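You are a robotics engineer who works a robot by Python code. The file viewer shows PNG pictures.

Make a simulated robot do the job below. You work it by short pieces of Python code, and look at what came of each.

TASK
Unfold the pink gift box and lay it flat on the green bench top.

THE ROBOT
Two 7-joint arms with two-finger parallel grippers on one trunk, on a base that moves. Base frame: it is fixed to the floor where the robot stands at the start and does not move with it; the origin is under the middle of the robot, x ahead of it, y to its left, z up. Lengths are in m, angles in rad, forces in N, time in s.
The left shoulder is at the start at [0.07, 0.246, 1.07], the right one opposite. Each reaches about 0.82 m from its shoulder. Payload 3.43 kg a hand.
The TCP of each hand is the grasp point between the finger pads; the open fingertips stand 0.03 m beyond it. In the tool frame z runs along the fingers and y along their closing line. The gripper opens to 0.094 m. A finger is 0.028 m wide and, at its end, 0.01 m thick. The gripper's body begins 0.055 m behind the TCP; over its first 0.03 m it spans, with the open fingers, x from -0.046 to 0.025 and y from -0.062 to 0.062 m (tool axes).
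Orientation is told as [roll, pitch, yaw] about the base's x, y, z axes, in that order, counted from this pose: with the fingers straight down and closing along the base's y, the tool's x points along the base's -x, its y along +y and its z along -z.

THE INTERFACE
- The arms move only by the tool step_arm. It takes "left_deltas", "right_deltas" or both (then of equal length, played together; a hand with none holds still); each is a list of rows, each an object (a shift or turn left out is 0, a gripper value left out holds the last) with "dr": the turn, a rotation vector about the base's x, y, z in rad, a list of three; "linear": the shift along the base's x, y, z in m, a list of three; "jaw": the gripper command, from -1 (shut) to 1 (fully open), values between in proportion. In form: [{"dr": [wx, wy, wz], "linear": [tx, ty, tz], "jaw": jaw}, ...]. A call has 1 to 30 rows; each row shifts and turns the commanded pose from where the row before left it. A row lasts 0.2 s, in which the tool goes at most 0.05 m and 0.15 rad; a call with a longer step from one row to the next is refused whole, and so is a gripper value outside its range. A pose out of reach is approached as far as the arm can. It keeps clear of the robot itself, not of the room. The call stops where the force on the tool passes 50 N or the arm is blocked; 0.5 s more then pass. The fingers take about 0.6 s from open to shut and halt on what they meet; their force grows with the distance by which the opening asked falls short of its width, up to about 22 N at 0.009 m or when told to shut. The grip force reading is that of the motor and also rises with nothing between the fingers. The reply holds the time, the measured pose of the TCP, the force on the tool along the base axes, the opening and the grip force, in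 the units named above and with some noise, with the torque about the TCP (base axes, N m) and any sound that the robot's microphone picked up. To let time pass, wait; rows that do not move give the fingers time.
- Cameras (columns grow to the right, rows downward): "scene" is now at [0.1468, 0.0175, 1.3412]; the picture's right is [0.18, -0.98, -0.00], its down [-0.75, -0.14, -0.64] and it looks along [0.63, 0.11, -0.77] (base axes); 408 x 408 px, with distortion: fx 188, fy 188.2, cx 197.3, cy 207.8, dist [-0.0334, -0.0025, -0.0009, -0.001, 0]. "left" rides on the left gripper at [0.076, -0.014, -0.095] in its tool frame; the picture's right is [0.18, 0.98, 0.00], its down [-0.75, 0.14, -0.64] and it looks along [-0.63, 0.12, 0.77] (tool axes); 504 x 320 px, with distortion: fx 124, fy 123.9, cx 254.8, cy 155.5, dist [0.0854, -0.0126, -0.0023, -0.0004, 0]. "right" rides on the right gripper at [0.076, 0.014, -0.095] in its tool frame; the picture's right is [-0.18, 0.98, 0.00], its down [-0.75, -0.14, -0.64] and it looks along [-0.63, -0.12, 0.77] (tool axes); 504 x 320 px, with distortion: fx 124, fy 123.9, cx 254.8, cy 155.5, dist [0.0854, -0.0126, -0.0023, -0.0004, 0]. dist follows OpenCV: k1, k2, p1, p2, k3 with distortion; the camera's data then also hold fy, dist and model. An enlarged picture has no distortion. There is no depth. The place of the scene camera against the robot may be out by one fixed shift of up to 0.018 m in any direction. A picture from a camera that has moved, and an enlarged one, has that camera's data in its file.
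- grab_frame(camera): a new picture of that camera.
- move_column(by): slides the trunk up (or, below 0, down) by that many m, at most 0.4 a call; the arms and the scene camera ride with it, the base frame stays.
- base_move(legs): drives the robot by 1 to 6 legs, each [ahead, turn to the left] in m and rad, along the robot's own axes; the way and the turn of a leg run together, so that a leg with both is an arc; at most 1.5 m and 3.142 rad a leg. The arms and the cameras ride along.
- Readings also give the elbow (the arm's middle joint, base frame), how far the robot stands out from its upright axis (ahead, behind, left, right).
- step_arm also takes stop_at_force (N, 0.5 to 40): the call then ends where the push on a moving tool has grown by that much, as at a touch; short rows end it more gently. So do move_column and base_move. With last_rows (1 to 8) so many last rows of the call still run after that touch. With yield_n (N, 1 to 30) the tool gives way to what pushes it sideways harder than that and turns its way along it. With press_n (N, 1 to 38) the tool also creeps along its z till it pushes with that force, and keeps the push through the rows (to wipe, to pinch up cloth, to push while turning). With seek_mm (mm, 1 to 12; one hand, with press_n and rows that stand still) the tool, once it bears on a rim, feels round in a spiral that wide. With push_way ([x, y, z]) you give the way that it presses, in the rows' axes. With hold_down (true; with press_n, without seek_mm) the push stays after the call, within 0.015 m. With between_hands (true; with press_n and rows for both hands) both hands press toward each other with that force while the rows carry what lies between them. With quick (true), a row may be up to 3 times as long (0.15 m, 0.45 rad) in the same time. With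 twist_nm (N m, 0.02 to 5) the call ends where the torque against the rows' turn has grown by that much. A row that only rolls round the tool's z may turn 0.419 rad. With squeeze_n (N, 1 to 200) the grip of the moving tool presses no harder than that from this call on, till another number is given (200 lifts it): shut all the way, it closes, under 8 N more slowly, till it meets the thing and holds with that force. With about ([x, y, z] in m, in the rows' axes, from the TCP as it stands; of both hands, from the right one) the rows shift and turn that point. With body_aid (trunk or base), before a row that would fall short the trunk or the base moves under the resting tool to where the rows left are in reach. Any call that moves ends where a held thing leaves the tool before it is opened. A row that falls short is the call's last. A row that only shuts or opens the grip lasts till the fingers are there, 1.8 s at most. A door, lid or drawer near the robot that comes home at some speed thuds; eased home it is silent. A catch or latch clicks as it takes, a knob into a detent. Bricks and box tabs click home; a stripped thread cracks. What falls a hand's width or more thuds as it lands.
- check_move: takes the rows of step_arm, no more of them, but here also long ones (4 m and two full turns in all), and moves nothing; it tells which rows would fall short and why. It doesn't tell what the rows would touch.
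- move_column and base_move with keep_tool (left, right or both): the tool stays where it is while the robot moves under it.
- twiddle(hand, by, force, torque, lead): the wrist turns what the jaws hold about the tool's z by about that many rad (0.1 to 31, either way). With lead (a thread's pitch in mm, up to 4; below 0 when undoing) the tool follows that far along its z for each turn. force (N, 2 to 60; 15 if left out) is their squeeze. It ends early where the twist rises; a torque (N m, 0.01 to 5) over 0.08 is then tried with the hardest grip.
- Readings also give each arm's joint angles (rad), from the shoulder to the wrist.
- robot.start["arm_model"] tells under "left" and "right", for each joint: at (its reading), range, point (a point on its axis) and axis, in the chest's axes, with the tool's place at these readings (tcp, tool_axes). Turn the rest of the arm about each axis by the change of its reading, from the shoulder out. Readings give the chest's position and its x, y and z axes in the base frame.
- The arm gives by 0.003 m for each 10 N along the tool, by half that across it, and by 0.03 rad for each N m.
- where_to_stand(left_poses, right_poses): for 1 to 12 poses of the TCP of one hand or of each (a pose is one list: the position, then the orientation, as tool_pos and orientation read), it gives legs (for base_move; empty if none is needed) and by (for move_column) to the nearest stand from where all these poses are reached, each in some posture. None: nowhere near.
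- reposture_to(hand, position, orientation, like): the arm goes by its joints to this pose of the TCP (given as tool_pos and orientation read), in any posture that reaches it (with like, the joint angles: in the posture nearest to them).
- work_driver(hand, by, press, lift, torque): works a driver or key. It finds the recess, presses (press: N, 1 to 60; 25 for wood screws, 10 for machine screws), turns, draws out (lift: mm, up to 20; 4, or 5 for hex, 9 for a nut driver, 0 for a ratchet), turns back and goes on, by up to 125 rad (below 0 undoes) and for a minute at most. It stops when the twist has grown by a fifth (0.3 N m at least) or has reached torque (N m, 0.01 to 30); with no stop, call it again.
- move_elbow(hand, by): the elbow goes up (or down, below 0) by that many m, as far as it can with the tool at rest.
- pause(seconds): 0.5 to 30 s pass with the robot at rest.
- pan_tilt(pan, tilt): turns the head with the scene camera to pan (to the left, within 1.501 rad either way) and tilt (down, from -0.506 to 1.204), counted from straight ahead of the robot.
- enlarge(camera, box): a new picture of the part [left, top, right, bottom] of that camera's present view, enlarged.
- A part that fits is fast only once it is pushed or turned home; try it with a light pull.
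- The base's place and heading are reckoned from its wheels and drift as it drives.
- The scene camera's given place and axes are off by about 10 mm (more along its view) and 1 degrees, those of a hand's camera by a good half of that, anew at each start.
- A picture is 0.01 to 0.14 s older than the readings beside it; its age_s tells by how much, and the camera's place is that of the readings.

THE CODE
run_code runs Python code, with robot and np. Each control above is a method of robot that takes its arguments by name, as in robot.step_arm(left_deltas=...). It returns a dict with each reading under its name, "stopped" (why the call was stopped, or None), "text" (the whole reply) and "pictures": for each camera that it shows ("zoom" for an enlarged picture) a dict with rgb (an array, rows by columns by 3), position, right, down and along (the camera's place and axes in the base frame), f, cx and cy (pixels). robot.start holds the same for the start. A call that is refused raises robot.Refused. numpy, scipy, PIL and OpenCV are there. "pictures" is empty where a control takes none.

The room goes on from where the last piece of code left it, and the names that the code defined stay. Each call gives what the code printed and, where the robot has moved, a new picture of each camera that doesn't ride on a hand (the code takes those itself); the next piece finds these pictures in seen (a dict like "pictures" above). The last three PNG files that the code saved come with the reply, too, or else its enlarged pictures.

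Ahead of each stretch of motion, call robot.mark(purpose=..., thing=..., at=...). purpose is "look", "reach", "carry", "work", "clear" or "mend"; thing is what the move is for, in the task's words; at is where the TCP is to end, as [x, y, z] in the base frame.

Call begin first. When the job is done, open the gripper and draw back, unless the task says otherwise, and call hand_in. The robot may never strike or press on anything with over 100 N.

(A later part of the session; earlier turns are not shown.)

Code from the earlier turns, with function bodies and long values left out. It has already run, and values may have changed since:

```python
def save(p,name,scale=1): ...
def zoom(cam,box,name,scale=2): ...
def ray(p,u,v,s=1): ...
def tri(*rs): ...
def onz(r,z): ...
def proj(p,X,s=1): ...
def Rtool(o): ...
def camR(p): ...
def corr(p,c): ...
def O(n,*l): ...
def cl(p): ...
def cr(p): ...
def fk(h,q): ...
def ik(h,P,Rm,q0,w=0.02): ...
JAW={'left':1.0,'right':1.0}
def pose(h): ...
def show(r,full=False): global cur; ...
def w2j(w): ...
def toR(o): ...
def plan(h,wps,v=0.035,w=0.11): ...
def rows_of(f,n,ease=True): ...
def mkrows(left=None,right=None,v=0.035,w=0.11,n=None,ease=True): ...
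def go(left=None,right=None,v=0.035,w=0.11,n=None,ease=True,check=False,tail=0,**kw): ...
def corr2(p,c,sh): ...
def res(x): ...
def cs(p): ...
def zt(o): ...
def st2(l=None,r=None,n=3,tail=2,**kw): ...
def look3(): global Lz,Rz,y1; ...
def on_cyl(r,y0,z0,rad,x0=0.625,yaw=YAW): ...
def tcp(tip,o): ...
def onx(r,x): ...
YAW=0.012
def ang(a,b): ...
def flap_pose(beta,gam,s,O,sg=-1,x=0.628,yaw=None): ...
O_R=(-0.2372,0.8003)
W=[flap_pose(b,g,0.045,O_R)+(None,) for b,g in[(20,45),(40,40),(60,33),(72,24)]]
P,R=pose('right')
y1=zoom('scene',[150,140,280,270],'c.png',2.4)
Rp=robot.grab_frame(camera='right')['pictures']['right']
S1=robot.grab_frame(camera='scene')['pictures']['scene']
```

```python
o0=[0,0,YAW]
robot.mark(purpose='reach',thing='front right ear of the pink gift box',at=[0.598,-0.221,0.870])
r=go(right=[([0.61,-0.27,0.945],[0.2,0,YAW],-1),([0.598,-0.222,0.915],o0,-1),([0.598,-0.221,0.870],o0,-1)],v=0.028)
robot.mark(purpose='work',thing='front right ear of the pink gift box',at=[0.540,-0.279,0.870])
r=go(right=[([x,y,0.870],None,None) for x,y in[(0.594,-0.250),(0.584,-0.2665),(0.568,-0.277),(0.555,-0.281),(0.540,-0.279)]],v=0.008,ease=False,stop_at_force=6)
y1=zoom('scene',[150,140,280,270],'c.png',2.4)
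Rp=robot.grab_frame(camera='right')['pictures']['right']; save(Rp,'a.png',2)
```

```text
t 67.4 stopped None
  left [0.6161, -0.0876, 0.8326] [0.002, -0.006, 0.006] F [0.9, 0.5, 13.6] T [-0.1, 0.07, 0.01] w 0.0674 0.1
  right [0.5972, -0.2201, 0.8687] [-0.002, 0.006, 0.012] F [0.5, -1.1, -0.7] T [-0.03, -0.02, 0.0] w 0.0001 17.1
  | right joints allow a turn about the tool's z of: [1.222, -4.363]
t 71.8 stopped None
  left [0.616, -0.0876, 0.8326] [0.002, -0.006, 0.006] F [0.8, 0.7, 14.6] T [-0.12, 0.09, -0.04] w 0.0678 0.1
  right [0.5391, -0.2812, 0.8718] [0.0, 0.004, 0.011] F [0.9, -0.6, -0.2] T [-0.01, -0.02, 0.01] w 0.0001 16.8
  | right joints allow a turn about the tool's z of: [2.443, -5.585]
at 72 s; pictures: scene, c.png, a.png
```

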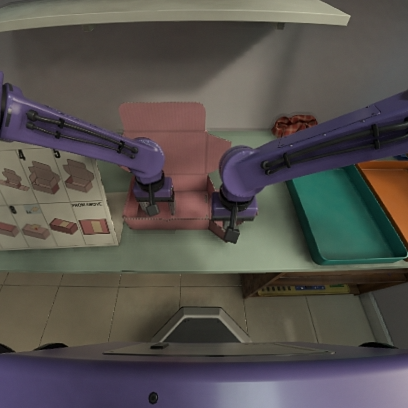

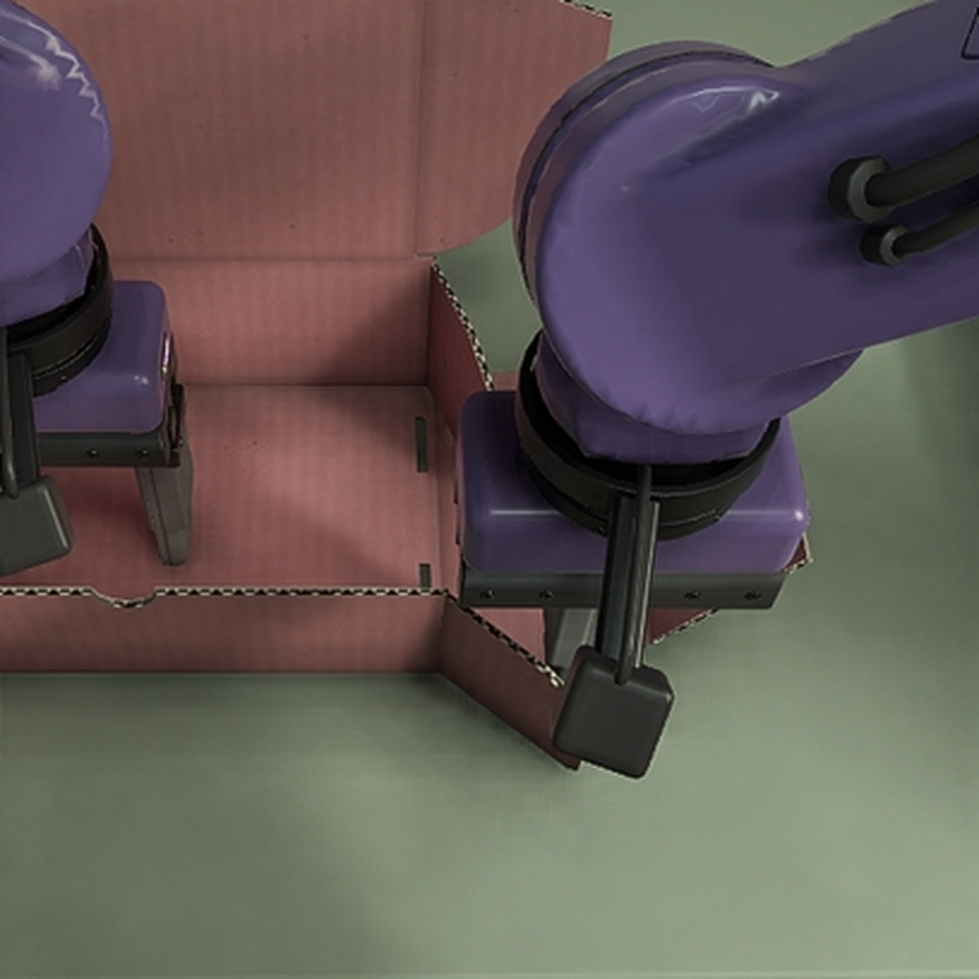

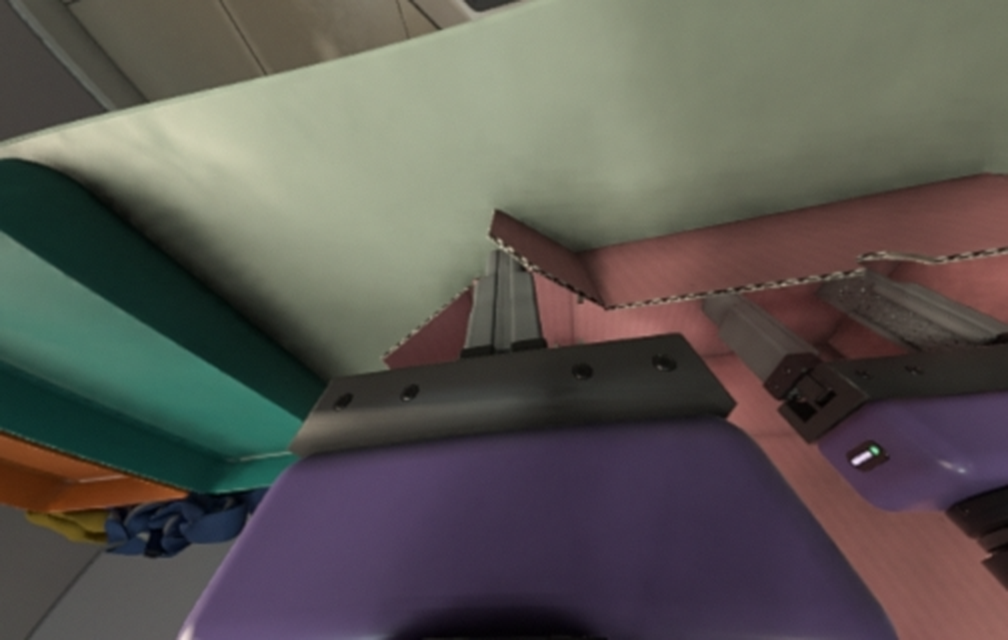

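```python
robot.mark(purpose='reach',thing='back right ear of the pink gift box',at=[0.648,-0.221,0.868])
r=go(right=[([0.585,-0.262,0.872],None,None),([0.615,-0.226,0.872],None,None),([0.646,-0.221,0.868],None,None)],v=0.022)
y1=zoom('scene',[150,140,280,270],'c.png',2.4)
Rp=robot.grab_frame(camera='right')['pictures']['right']; save(Rp,'a.png',2)
```

```text
t 73.4 stopped None
  left [0.616, -0.0876, 0.8326] [0.002, -0.006, 0.006] F [1.0, 0.2, 14.2] T [-0.16, 0.09, 0.02] w 0.0678 0.0
  right [0.644, -0.2224, 0.8689] [-0.002, 0.01, 0.013] F [-0.3, 0.4, -0.1] T [0.01, 0.0, 0.01] w 0.0001 17.4
  | right joints allow a turn about the tool's z of: [1.047, -4.887]
at 73 s; pictures: scene, c.png, a.png
```

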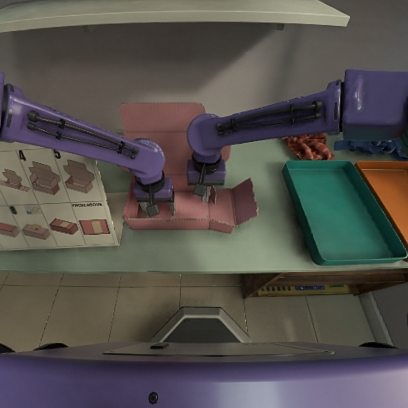

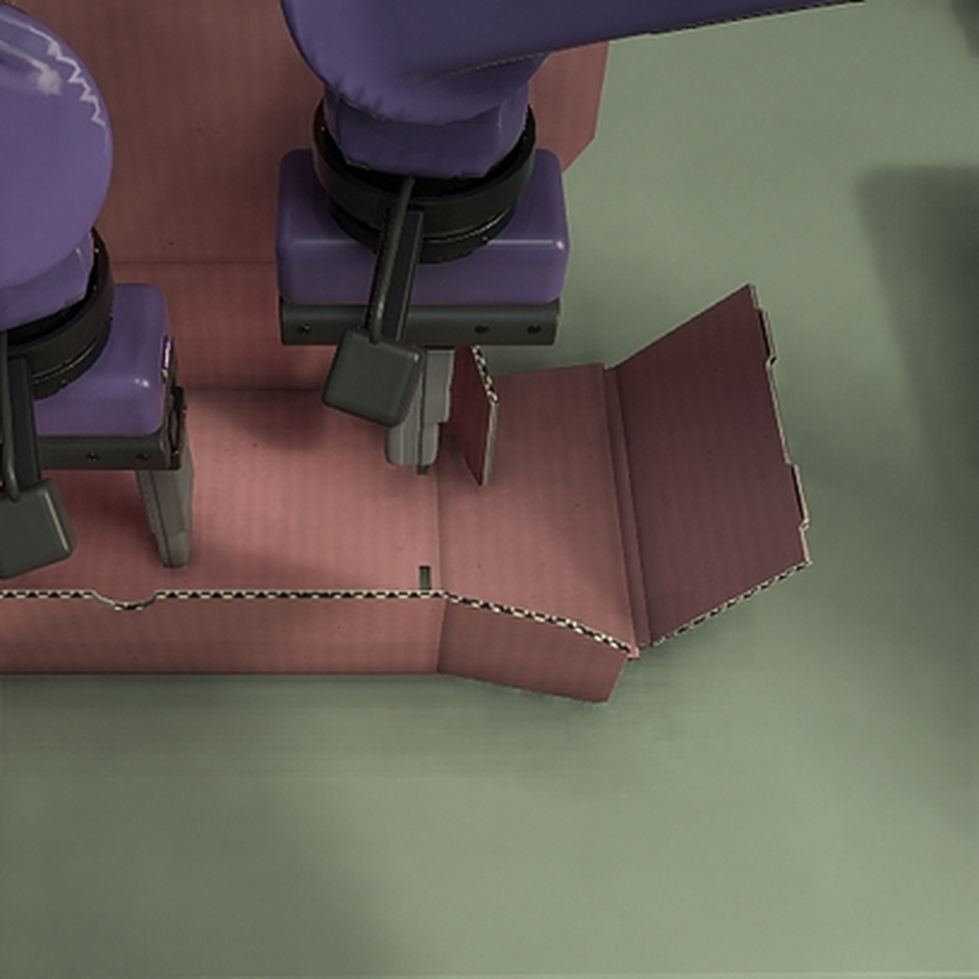

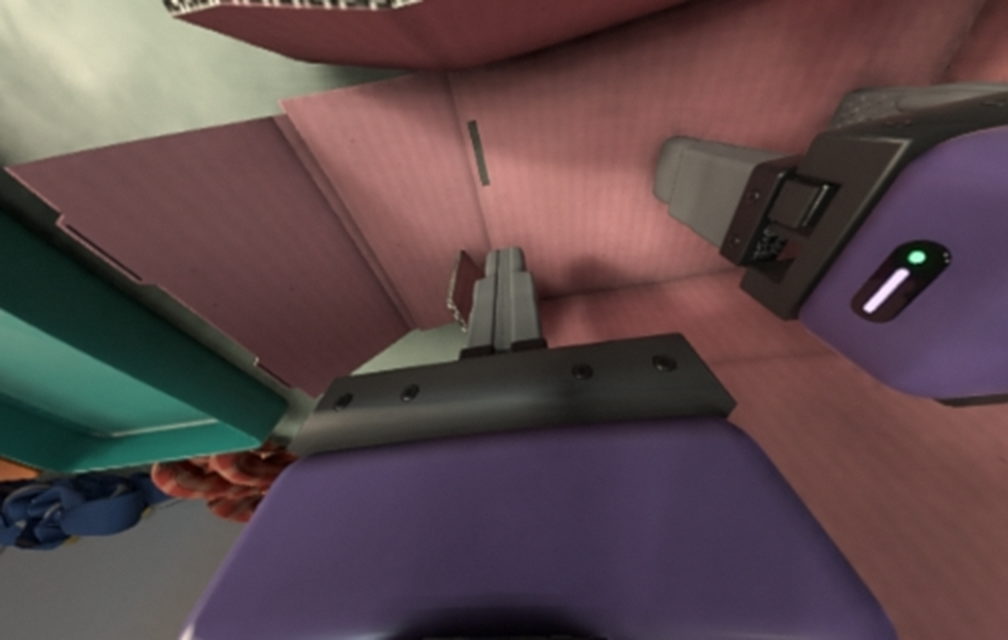

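```python
print(onz(ray(cs(y1),440,672,2.4),0.802),onz(ray(cs(y1),608,702,2.4),0.802))
def pp(x,y,z,p,ro=0,yaw=None):
    o=[np.radians(ro),-np.radians(p),YAW if yaw is None else yaw]; return (tcp([x,y,z],o),o,None)
W=[pp(0.654,-0.2565,0.837,3),pp(0.672,-0.275,0.836,13),pp(0.692,-0.2845,0.835,25),pp(0.708,-0.2875,0.835,34),pp(0.721,-0.286,0.835,41)]
go(right=W,v=0.008,check=True)
robot.mark(purpose='work',thing='back right ear of the pink gift box',at=[float(a) for a in W[-1][0]])
r=go(right=W,v=0.008,ease=False,stop_at_force=6)
y1=zoom('scene',[150,120,290,260],'c.png',2.4)
Rp=robot.grab_frame(camera='right')['pictures']['right']; save(Rp,'a.png',2)
```

```text
[ 0.5567 -0.2353  0.802 ] [ 0.5444 -0.3007  0.802 ]
every row is in reach
t 78.1 stopped None
  left [0.616, -0.0876, 0.8326] [0.002, -0.006, 0.006] F [0.7, 0.4, 14.7] T [-0.13, 0.08, 0.01] w 0.0679 0.0
  right [0.7038, -0.2846, 0.8584] [0.0, -0.723, 0.017] F [-0.8, 0.8, 0.6] T [-0.01, -0.04, 0.02] w 0.0001 16.7
  | right joints allow a turn about the tool's z of: [0.873, -1.571]
at 78 s; pictures: scene, c.png, a.png
```

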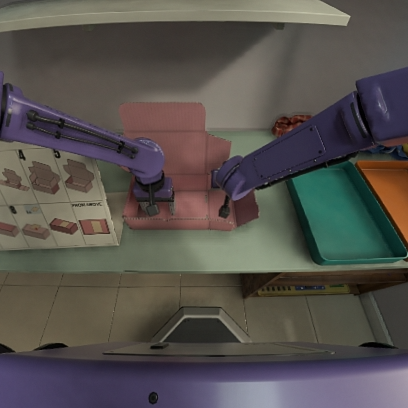

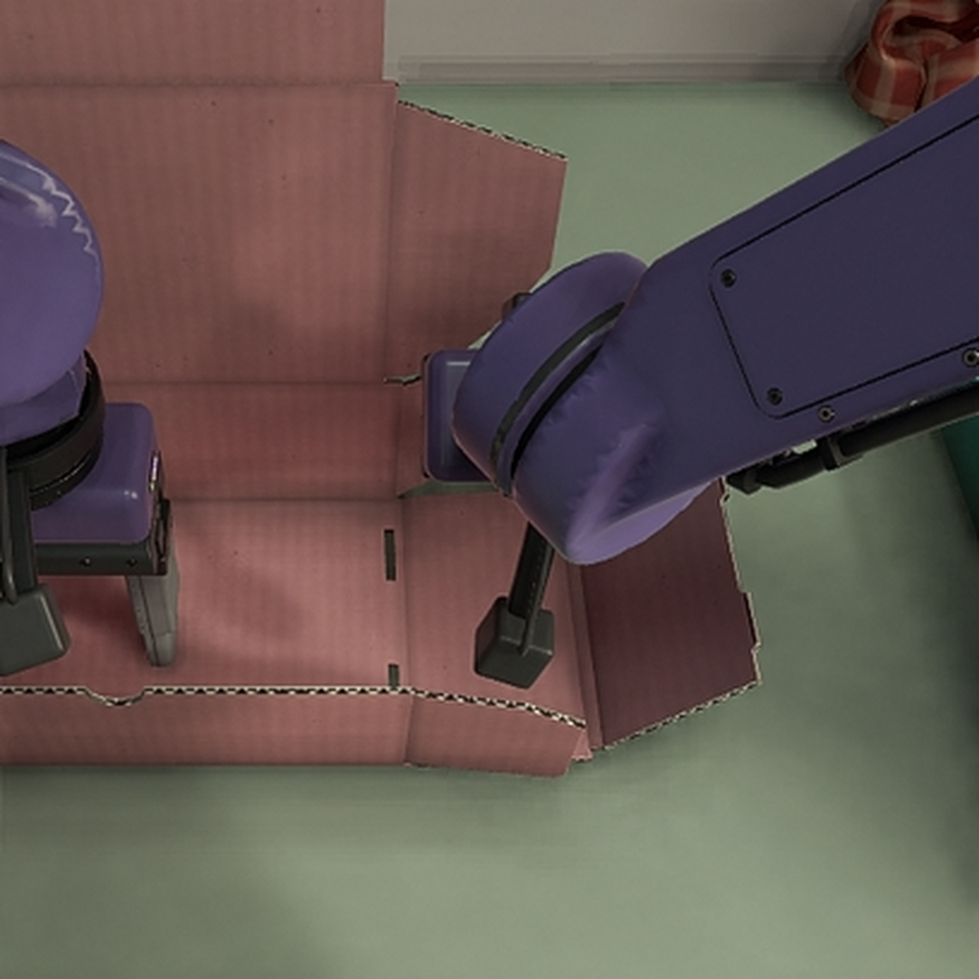

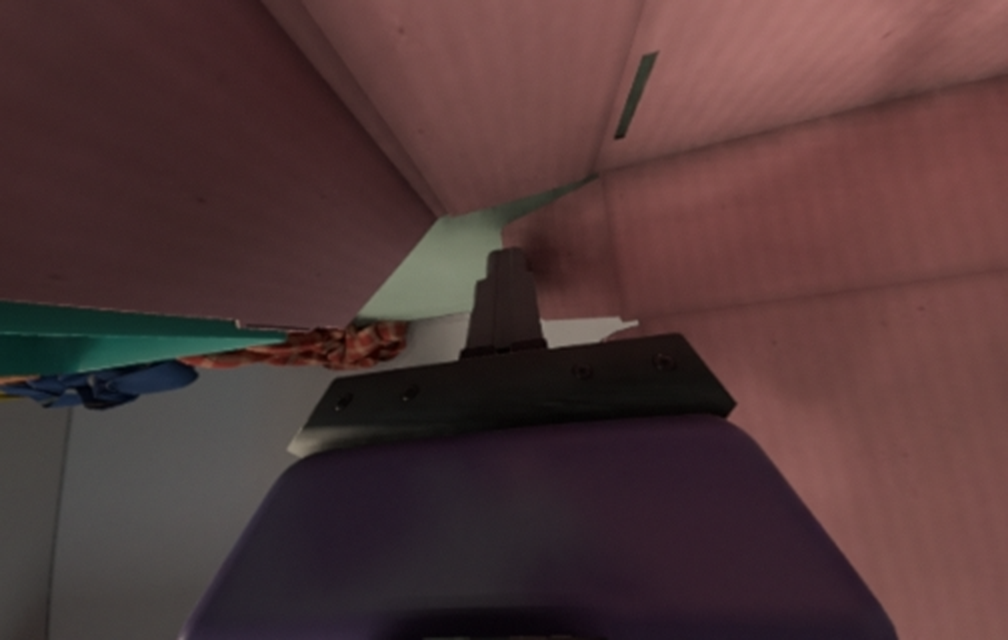

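```python
a=onz(ray(cr(Rp),597,176,2),0.803); b=onz(ray(cr(Rp),502,226,2),0.802); print(a,b,np.degrees(np.arctan2(b[0]-a[0],a[1]-b[1])))
a=onz(ray(cs(y1),408,765,2.4),0.802); b=onz(ray(cs(y1),565,776,2.4),0.802); print(a,b,np.degrees(np.arctan2(b[0]-a[0],a[1]-b[1])))
print(onx(ray(cs(y1),758,682,2.4),0.563),onx(ray(cs(y1),597,750,2.4),0.563))
```

```text
[ 0.6995 -0.2355  0.803 ] [ 0.7314 -0.2873  0.802 ] 31.62601262020533
[ 0.5557 -0.2354  0.802 ] [ 0.5513 -0.302   0.802 ] -3.7798138579992457
[ 0.563  -0.3693  0.8622] [ 0.563  -0.3165  0.8037]
at 78 s; pictures: none, as the robot has not moved
```

```python
W=[pp(0.731,-0.279,0.835,46)]
robot.mark(purpose='work',thing='back right ear of the pink gift box',at=[float(a) for a in W[-1][0]])
r=go(right=W,v=0.005,ease=False,stop_at_force=6,tail=2)
Rp=robot.grab_frame(camera='right')['pictures']['right']; save(Rp,'a.png',2)
W=[pp(0.695,-0.284,0.87,35,8),pp(0.645,-0.30,0.915,10,20),pp(0.625,-0.33,0.93,0,30)]
robot.mark(purpose='clear',thing='back right ear of the pink gift box',at=[float(a) for a in W[-1][0]])
r=go(right=W,v=0.025)
zz=robot.enlarge(camera='scene',box=[190,170,290,270])['pictures']['zoom']
print([onz(ray(cs(zz),u,v,2.4),z) for u,v,z in[(190,582,0.801),(437,583,0.801),(457,571,0.802),(690,563,0.805),(691,517,0.805)]])
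y1=zoom('scene',[110,110,300,300],'c.png',2.4)
```

```text
t 79.1 stopped None
  left [0.616, -0.0876, 0.8326] [0.002, -0.006, 0.006] F [0.1, 1.9, 14.0] T [-0.12, 0.06, -0.01] w 0.0679 0.1
  right [0.7092, -0.2799, 0.8547] [0.001, -0.801, 0.012] F [-0.1, -1.3, 0.5] T [-0.01, 0.02, 0.0] w 0.0001 16.7
  | right joints allow a turn about the tool's z of: [0.873, -1.222]
t 81.3 stopped None
  left [0.616, -0.0876, 0.8326] [0.004, -0.006, 0.006] F [0.3, 1.5, 13.5] T [-0.06, 0.1, 0.01] w 0.068 0.0
  right [0.6241, -0.3447, 0.9572] [0.519, -0.006, 0.014] F [0.4, -0.4, 0.8] T [0.02, 0.0, 0.0] w 0.0001 16.7
  | right joints allow a turn about the tool's z of: [3.142, -4.363]
[array([ 0.5553, -0.2382,  0.801 ]), array([ 0.5559, -0.3135,  0.801 ]), array([ 0.5595, -0.3198,  0.802 ]), array([ 0.5616, -0.3903,  0.805 ]), array([ 0.5775, -0.3934,  0.805 ])]
at 81 s; pictures: scene, a.png, c.png
```

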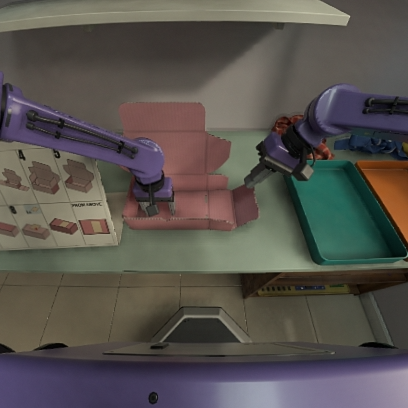

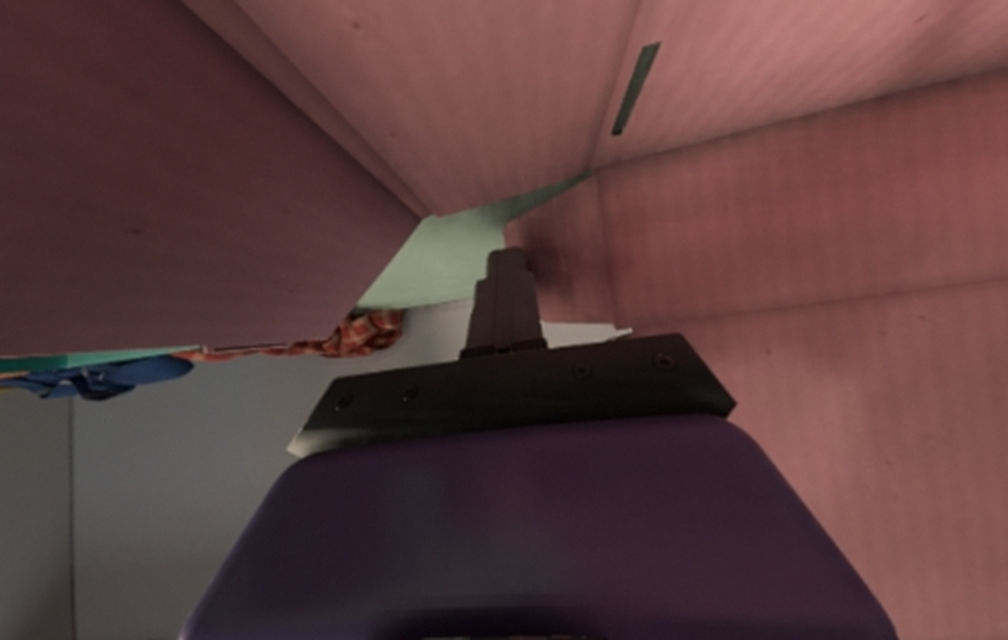

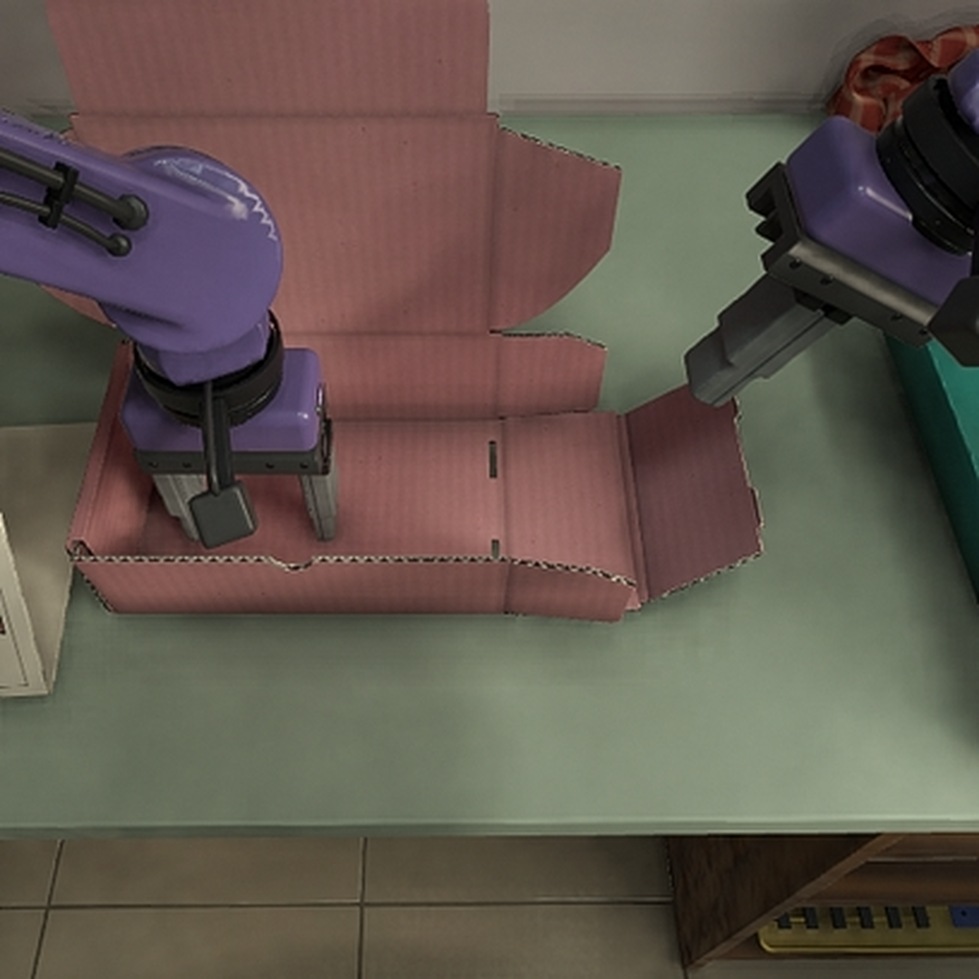

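```python
robot.mark(purpose='reach',thing='left inner wall of the pink gift box',at=[0.48,-0.37,0.955])
go(right=[([0.48,-0.37,0.955],[0.7,0,0.018],None)],check=True)
r=go(right=[([0.48,-0.37,0.955],[0.7,0,0.018],None)],v=0.03)
robot.mark(purpose='carry',thing='pink gift box',at=[0.494,-0.2226,0.8326])
P=pose('left')[0]
r=go(left=[(P+[-0.012,-0.045,0],None,None)],v=0.012,press_n=9)
y1=zoom('scene',[110,110,300,300],'c.png',2.4)
Lp=robot.grab_frame(camera='left')['pictures']['left']; save(Lp,'a.png',2)
```

```text
every row is in reach
t 82.8 stopped None
  left [0.6159, -0.0877, 0.8326] [0.002, -0.006, 0.006] F [1.0, 1.8, 14.4] T [-0.14, 0.07, -0.01] w 0.068 0.1
  right [0.4777, -0.37, 0.956] [0.706, 0.006, 0.011] F [0.5, -1.4, 0.3] T [0.0, 0.02, 0.01] w 0.0001 16.8
  | right joints allow a turn about the tool's z of: [1.92, -4.189]
t 84.1 stopped None
  left [0.604, -0.1303, 0.8321] [0.0, 0.0, 0.008] F [1.5, 3.0, 10.0] T [0.07, 0.08, -0.04] w 0.0672 0.0
  right [0.478, -0.3698, 0.9557] [0.703, 0.009, 0.012] F [-0.8, -0.5, 0.6] T [-0.04, 0.02, -0.03] w 0.0001 16.9
  | left joints allow a turn about the tool's z of: [4.887, -2.094]
at 84 s; pictures: scene, c.png, a.png
```

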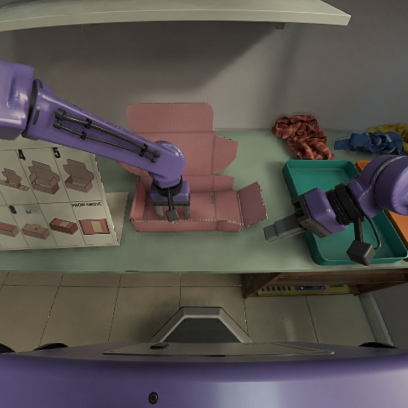

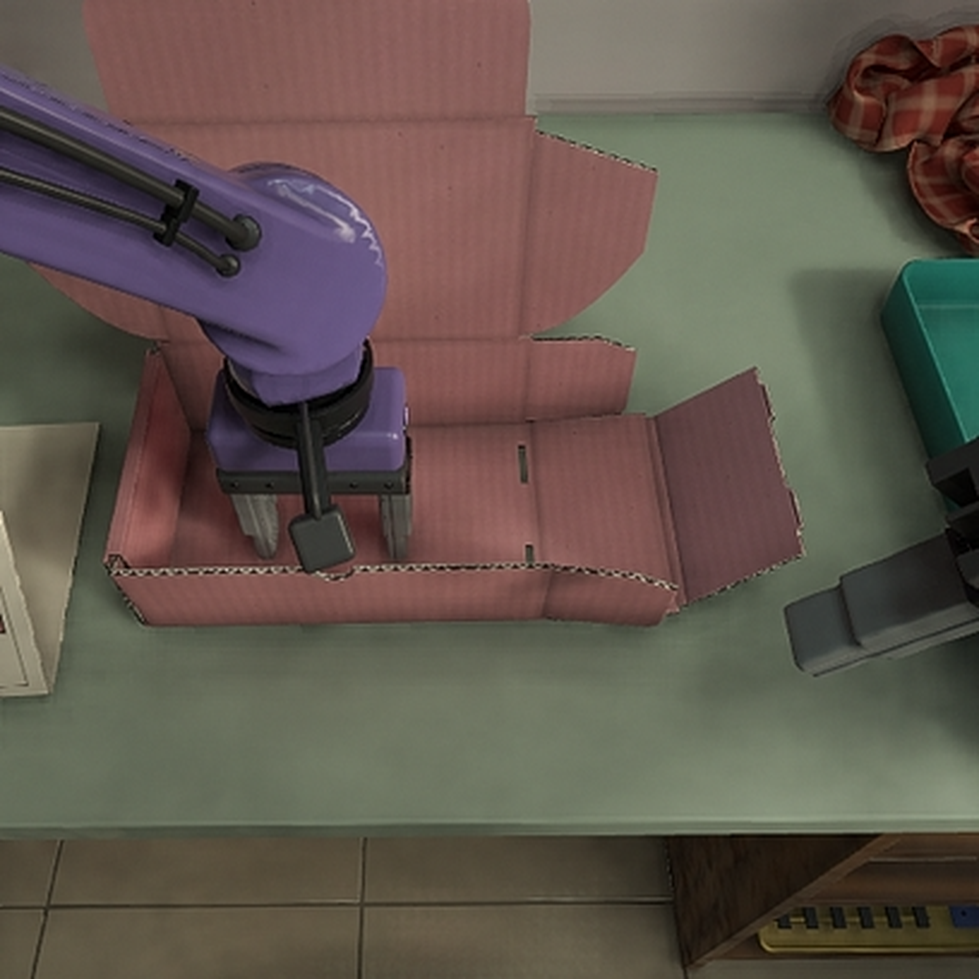

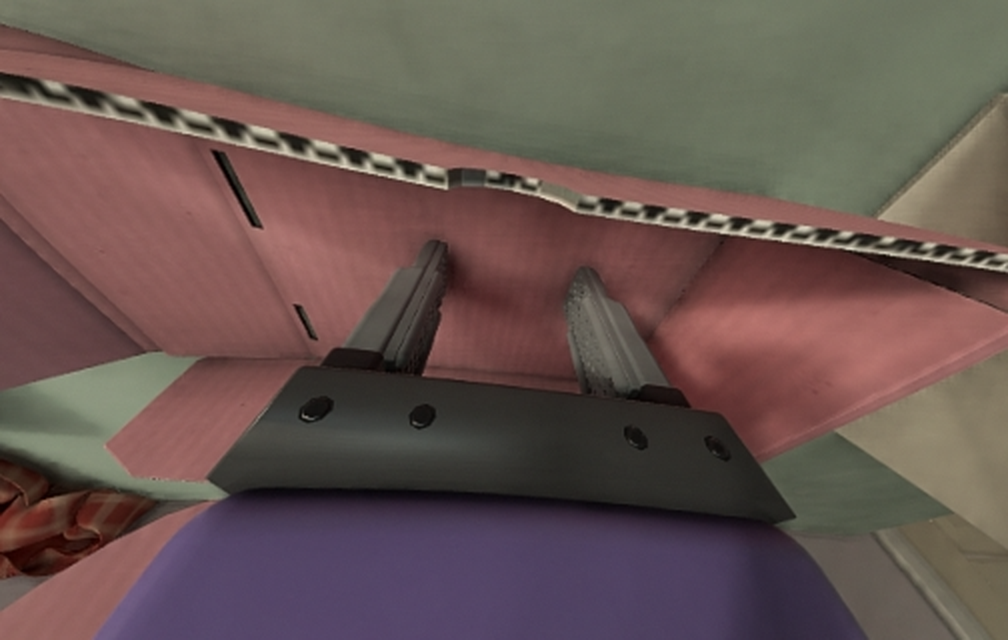

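```python
A=onz(ray(cs(y1),144,625,2.4),0.7995); B=onz(ray(cs(y1),544,620,2.4),0.7995); print(A,B)
BY=float(np.arctan2(B[0]-A[0],A[1]-B[1])); print('yaw',BY)
Rp=robot.grab_frame(camera='right')['pictures']['right']; save(Rp,'a.png',2)
y2=zoom('scene',[205,165,285,245],'c.png',2.4)
print(onz(ray(cs(y1),803,553,2.4),0.862),onz(ray(cs(y1),754,369,2.4),0.862),onz(ray(cs(y1),686,606,2.4),0.806),onz(ray(cs(y1),655,416,2.4),0.806))
print('edge',[onz(ray(cs(y1),u,v,2.4),0.7995) for u,v in[(5,822),(500,823),(970,821)]])
```

```text
[ 0.547  -0.0242  0.7995] [ 0.5531 -0.2569  0.7995]
yaw 0.026208007397587874
[ 0.5632 -0.3901  0.862 ] [ 0.6927 -0.3852  0.862 ] [ 0.5599 -0.3391  0.806 ] [ 0.7005 -0.336   0.806 ]
edge [array([0.434 , 0.0263, 0.7995]), array([ 0.4367, -0.2293,  0.7995]), array([ 0.4408, -0.4719,  0.7995])]
at 84 s; pictures: a.png, c.png
```

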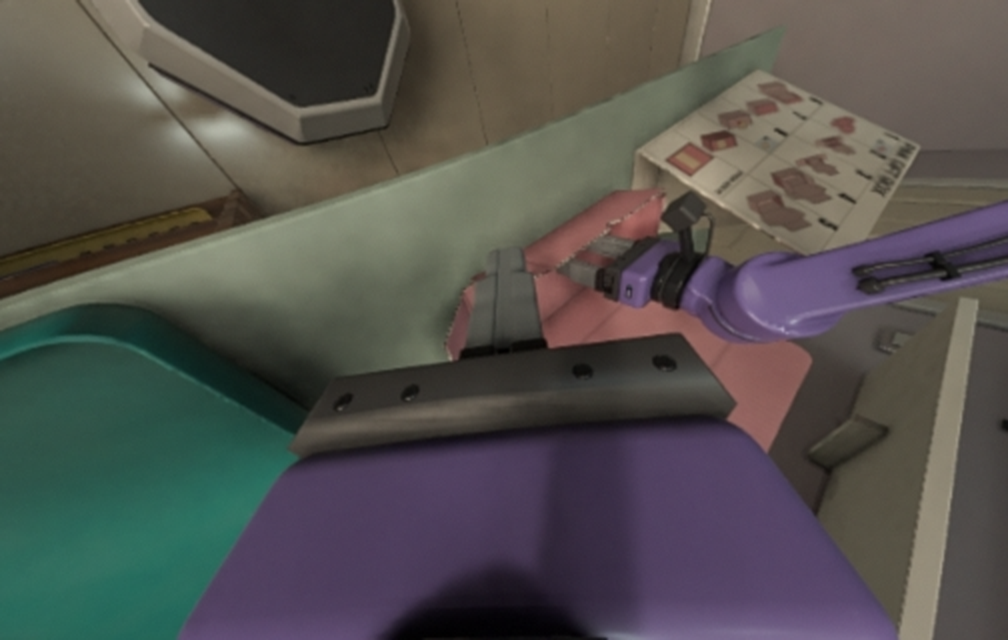

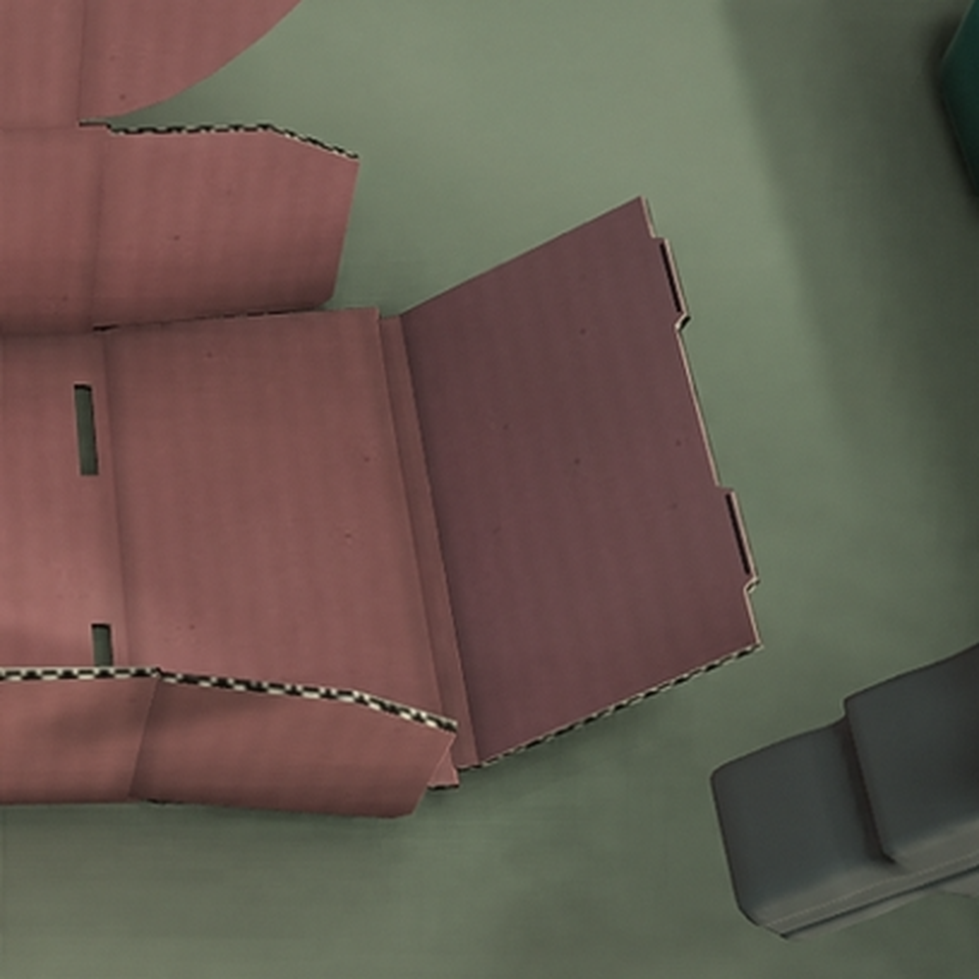

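```python
YAW=0.028
o1=[0.73,0,YAW]; oW=[-0.7,0,0.018]
robot.mark(purpose='reach',thing='pink gift box',at=[float(a) for a in tcp([0.628,-0.3605,0.832],o1)])
RW=[(tcp([0.58,-0.395,0.90],o1),o1,-0.5),(tcp([0.628,-0.398,0.874],o1),o1,-0.4),(tcp([0.628,-0.3605,0.832],o1),o1,-0.5)]
LW=[([0.602,-0.131,0.925],[0,0,0.018],0.0),([0.53,-0.115,0.955],[-0.2,0,0.018],-1),(tcp([0.485,-0.09,0.92],oW),oW,-1)]
go(left=LW,right=RW,check=True,v=0.022)
r=go(left=LW,right=RW,v=0.022)
r=robot.step_arm(right_deltas=[{'jaw':-1}]); JAW['right']=-1; show(r)
Rp=robot.grab_frame(camera='right')['pictures']['right']; save(Rp,'a.png',2)
y1=zoom('scene',[110,110,300,300],'c.png',2.4)
```

```text
every row is in reach
t 88.1 stopped None
  left [0.4839, -0.0719, 0.9411] [-0.695, 0.0, 0.022] F [0.4, 0.0, 0.7] T [0.01, -0.01, -0.04] w 0.0 17.5
  right [0.6307, -0.381, 0.8526] [0.73, -0.003, 0.032] F [-0.5, 0.0, -0.9] T [-0.01, -0.02, -0.01] w 0.0239 0.0
  | left joints allow a turn about the tool's z of: [4.189, -1.92]
  | right joints allow a turn about the tool's z of: [3.491, -3.84]
t 88.6 stopped None
  left [0.4839, -0.072, 0.9411] [-0.695, 0.0, 0.022] F [-1.1, 0.2, 0.1] T [-0.03, 0.0, 0.01] w 0.0 17.1
  right [0.6308, -0.381, 0.8527] [0.73, -0.003, 0.032] F [0.2, -0.6, 0.8] T [0.05, -0.04, 0.0] w 0.0067 21.6
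  | right joints allow a turn about the tool's z of: [3.491, -3.84]
at 89 s; pictures: scene, a.png, c.png
```

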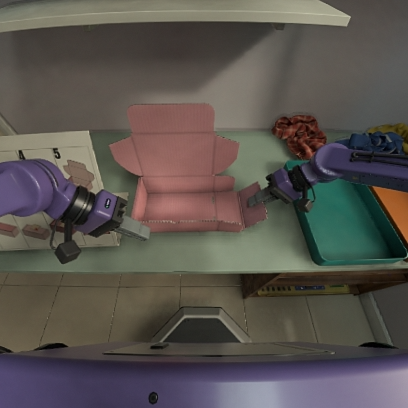

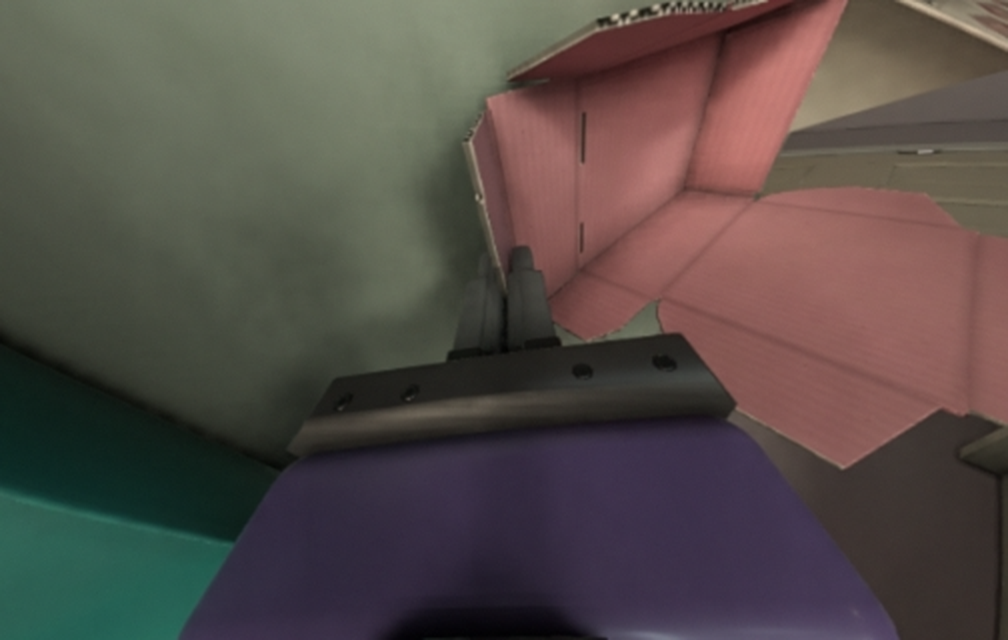

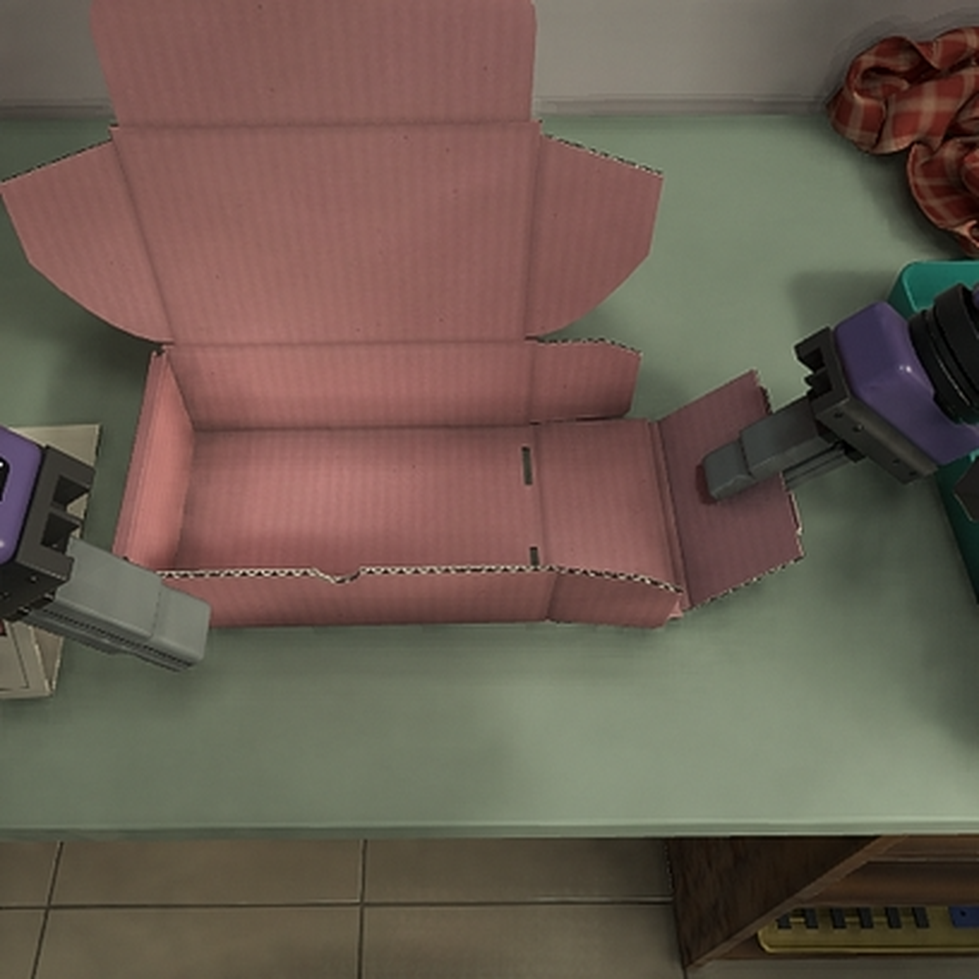

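```python
robot.mark(purpose='carry',thing='pink gift box',at=[0.512,-0.470,0.8625])
r=go(right=[([0.595,-0.425,0.860],[0.63,0,0.024],None),([0.512,-0.470,0.8625],[0.55,0,0.018],None)],v=0.014)
Lp=robot.grab_frame(camera='left')['pictures']['left']; save(Lp,'a.png',2)
y1=zoom('scene',[130,130,320,320],'c.png',2.4)
```

```text
t 91.3 stopped None
  left [0.484, -0.0721, 0.9413] [-0.695, 0.0, 0.022] F [-0.3, -0.7, -0.1] T [-0.02, 0.0, 0.0] w 0.0 17.5
  right [0.5107, -0.47, 0.8623] [0.55, -0.003, 0.017] F [0.7, 1.0, -0.1] T [0.07, 0.02, -0.11] w 0.0067 21.5
  | right joints allow a turn about the tool's z of: [1.92, -4.189]
at 91 s; pictures: scene, a.png, c.png
```

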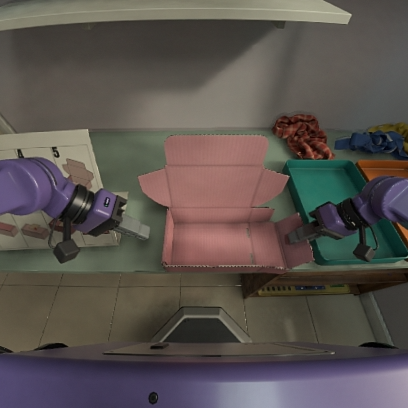

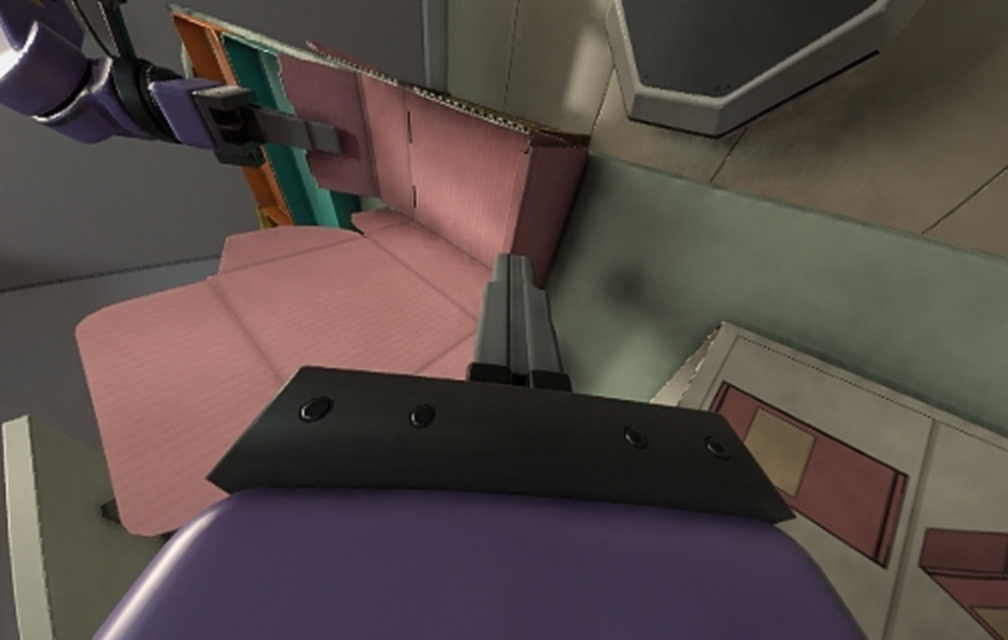

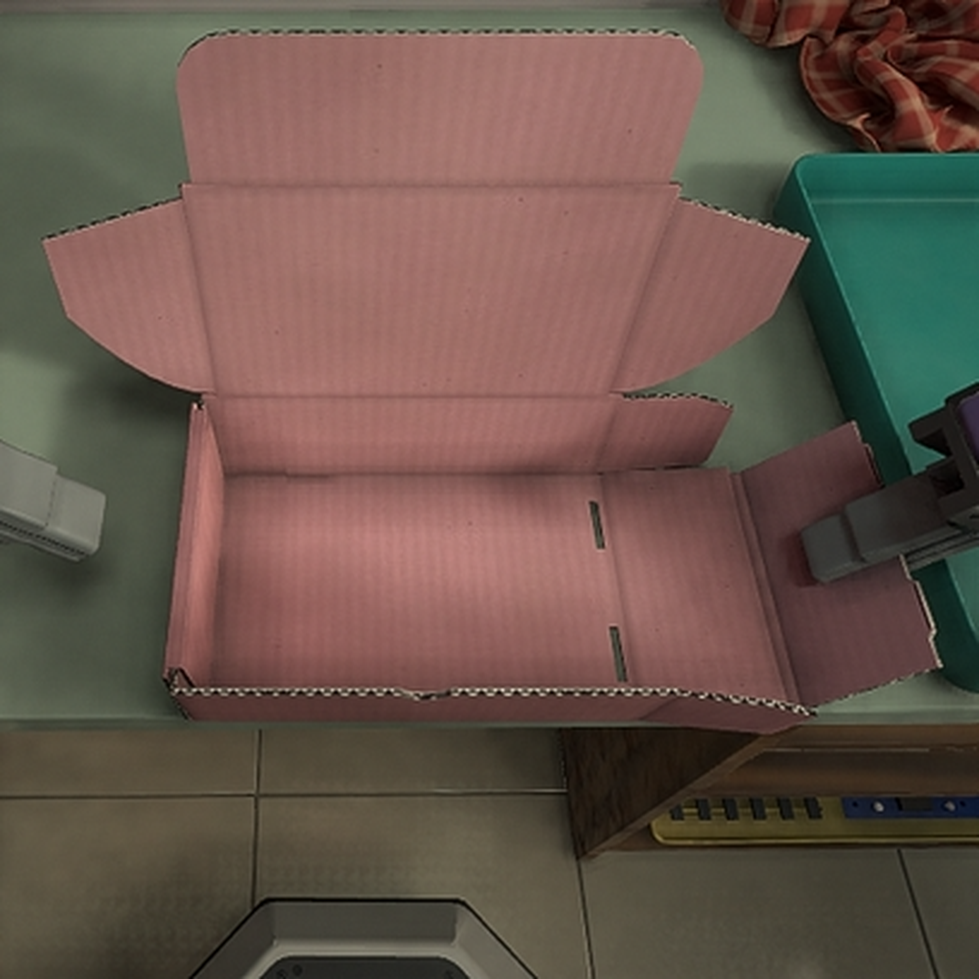

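```python
y2=zoom('scene',[145,200,225,280],'c.png',2.4)
Lz=zoom('left',[200,45,330,160],'a.png',2.5)
y3=zoom('scene',[240,210,320,290],'b.png',2.4)
```

```text
at 91 s; pictures: c.png, a.png, b.png
```

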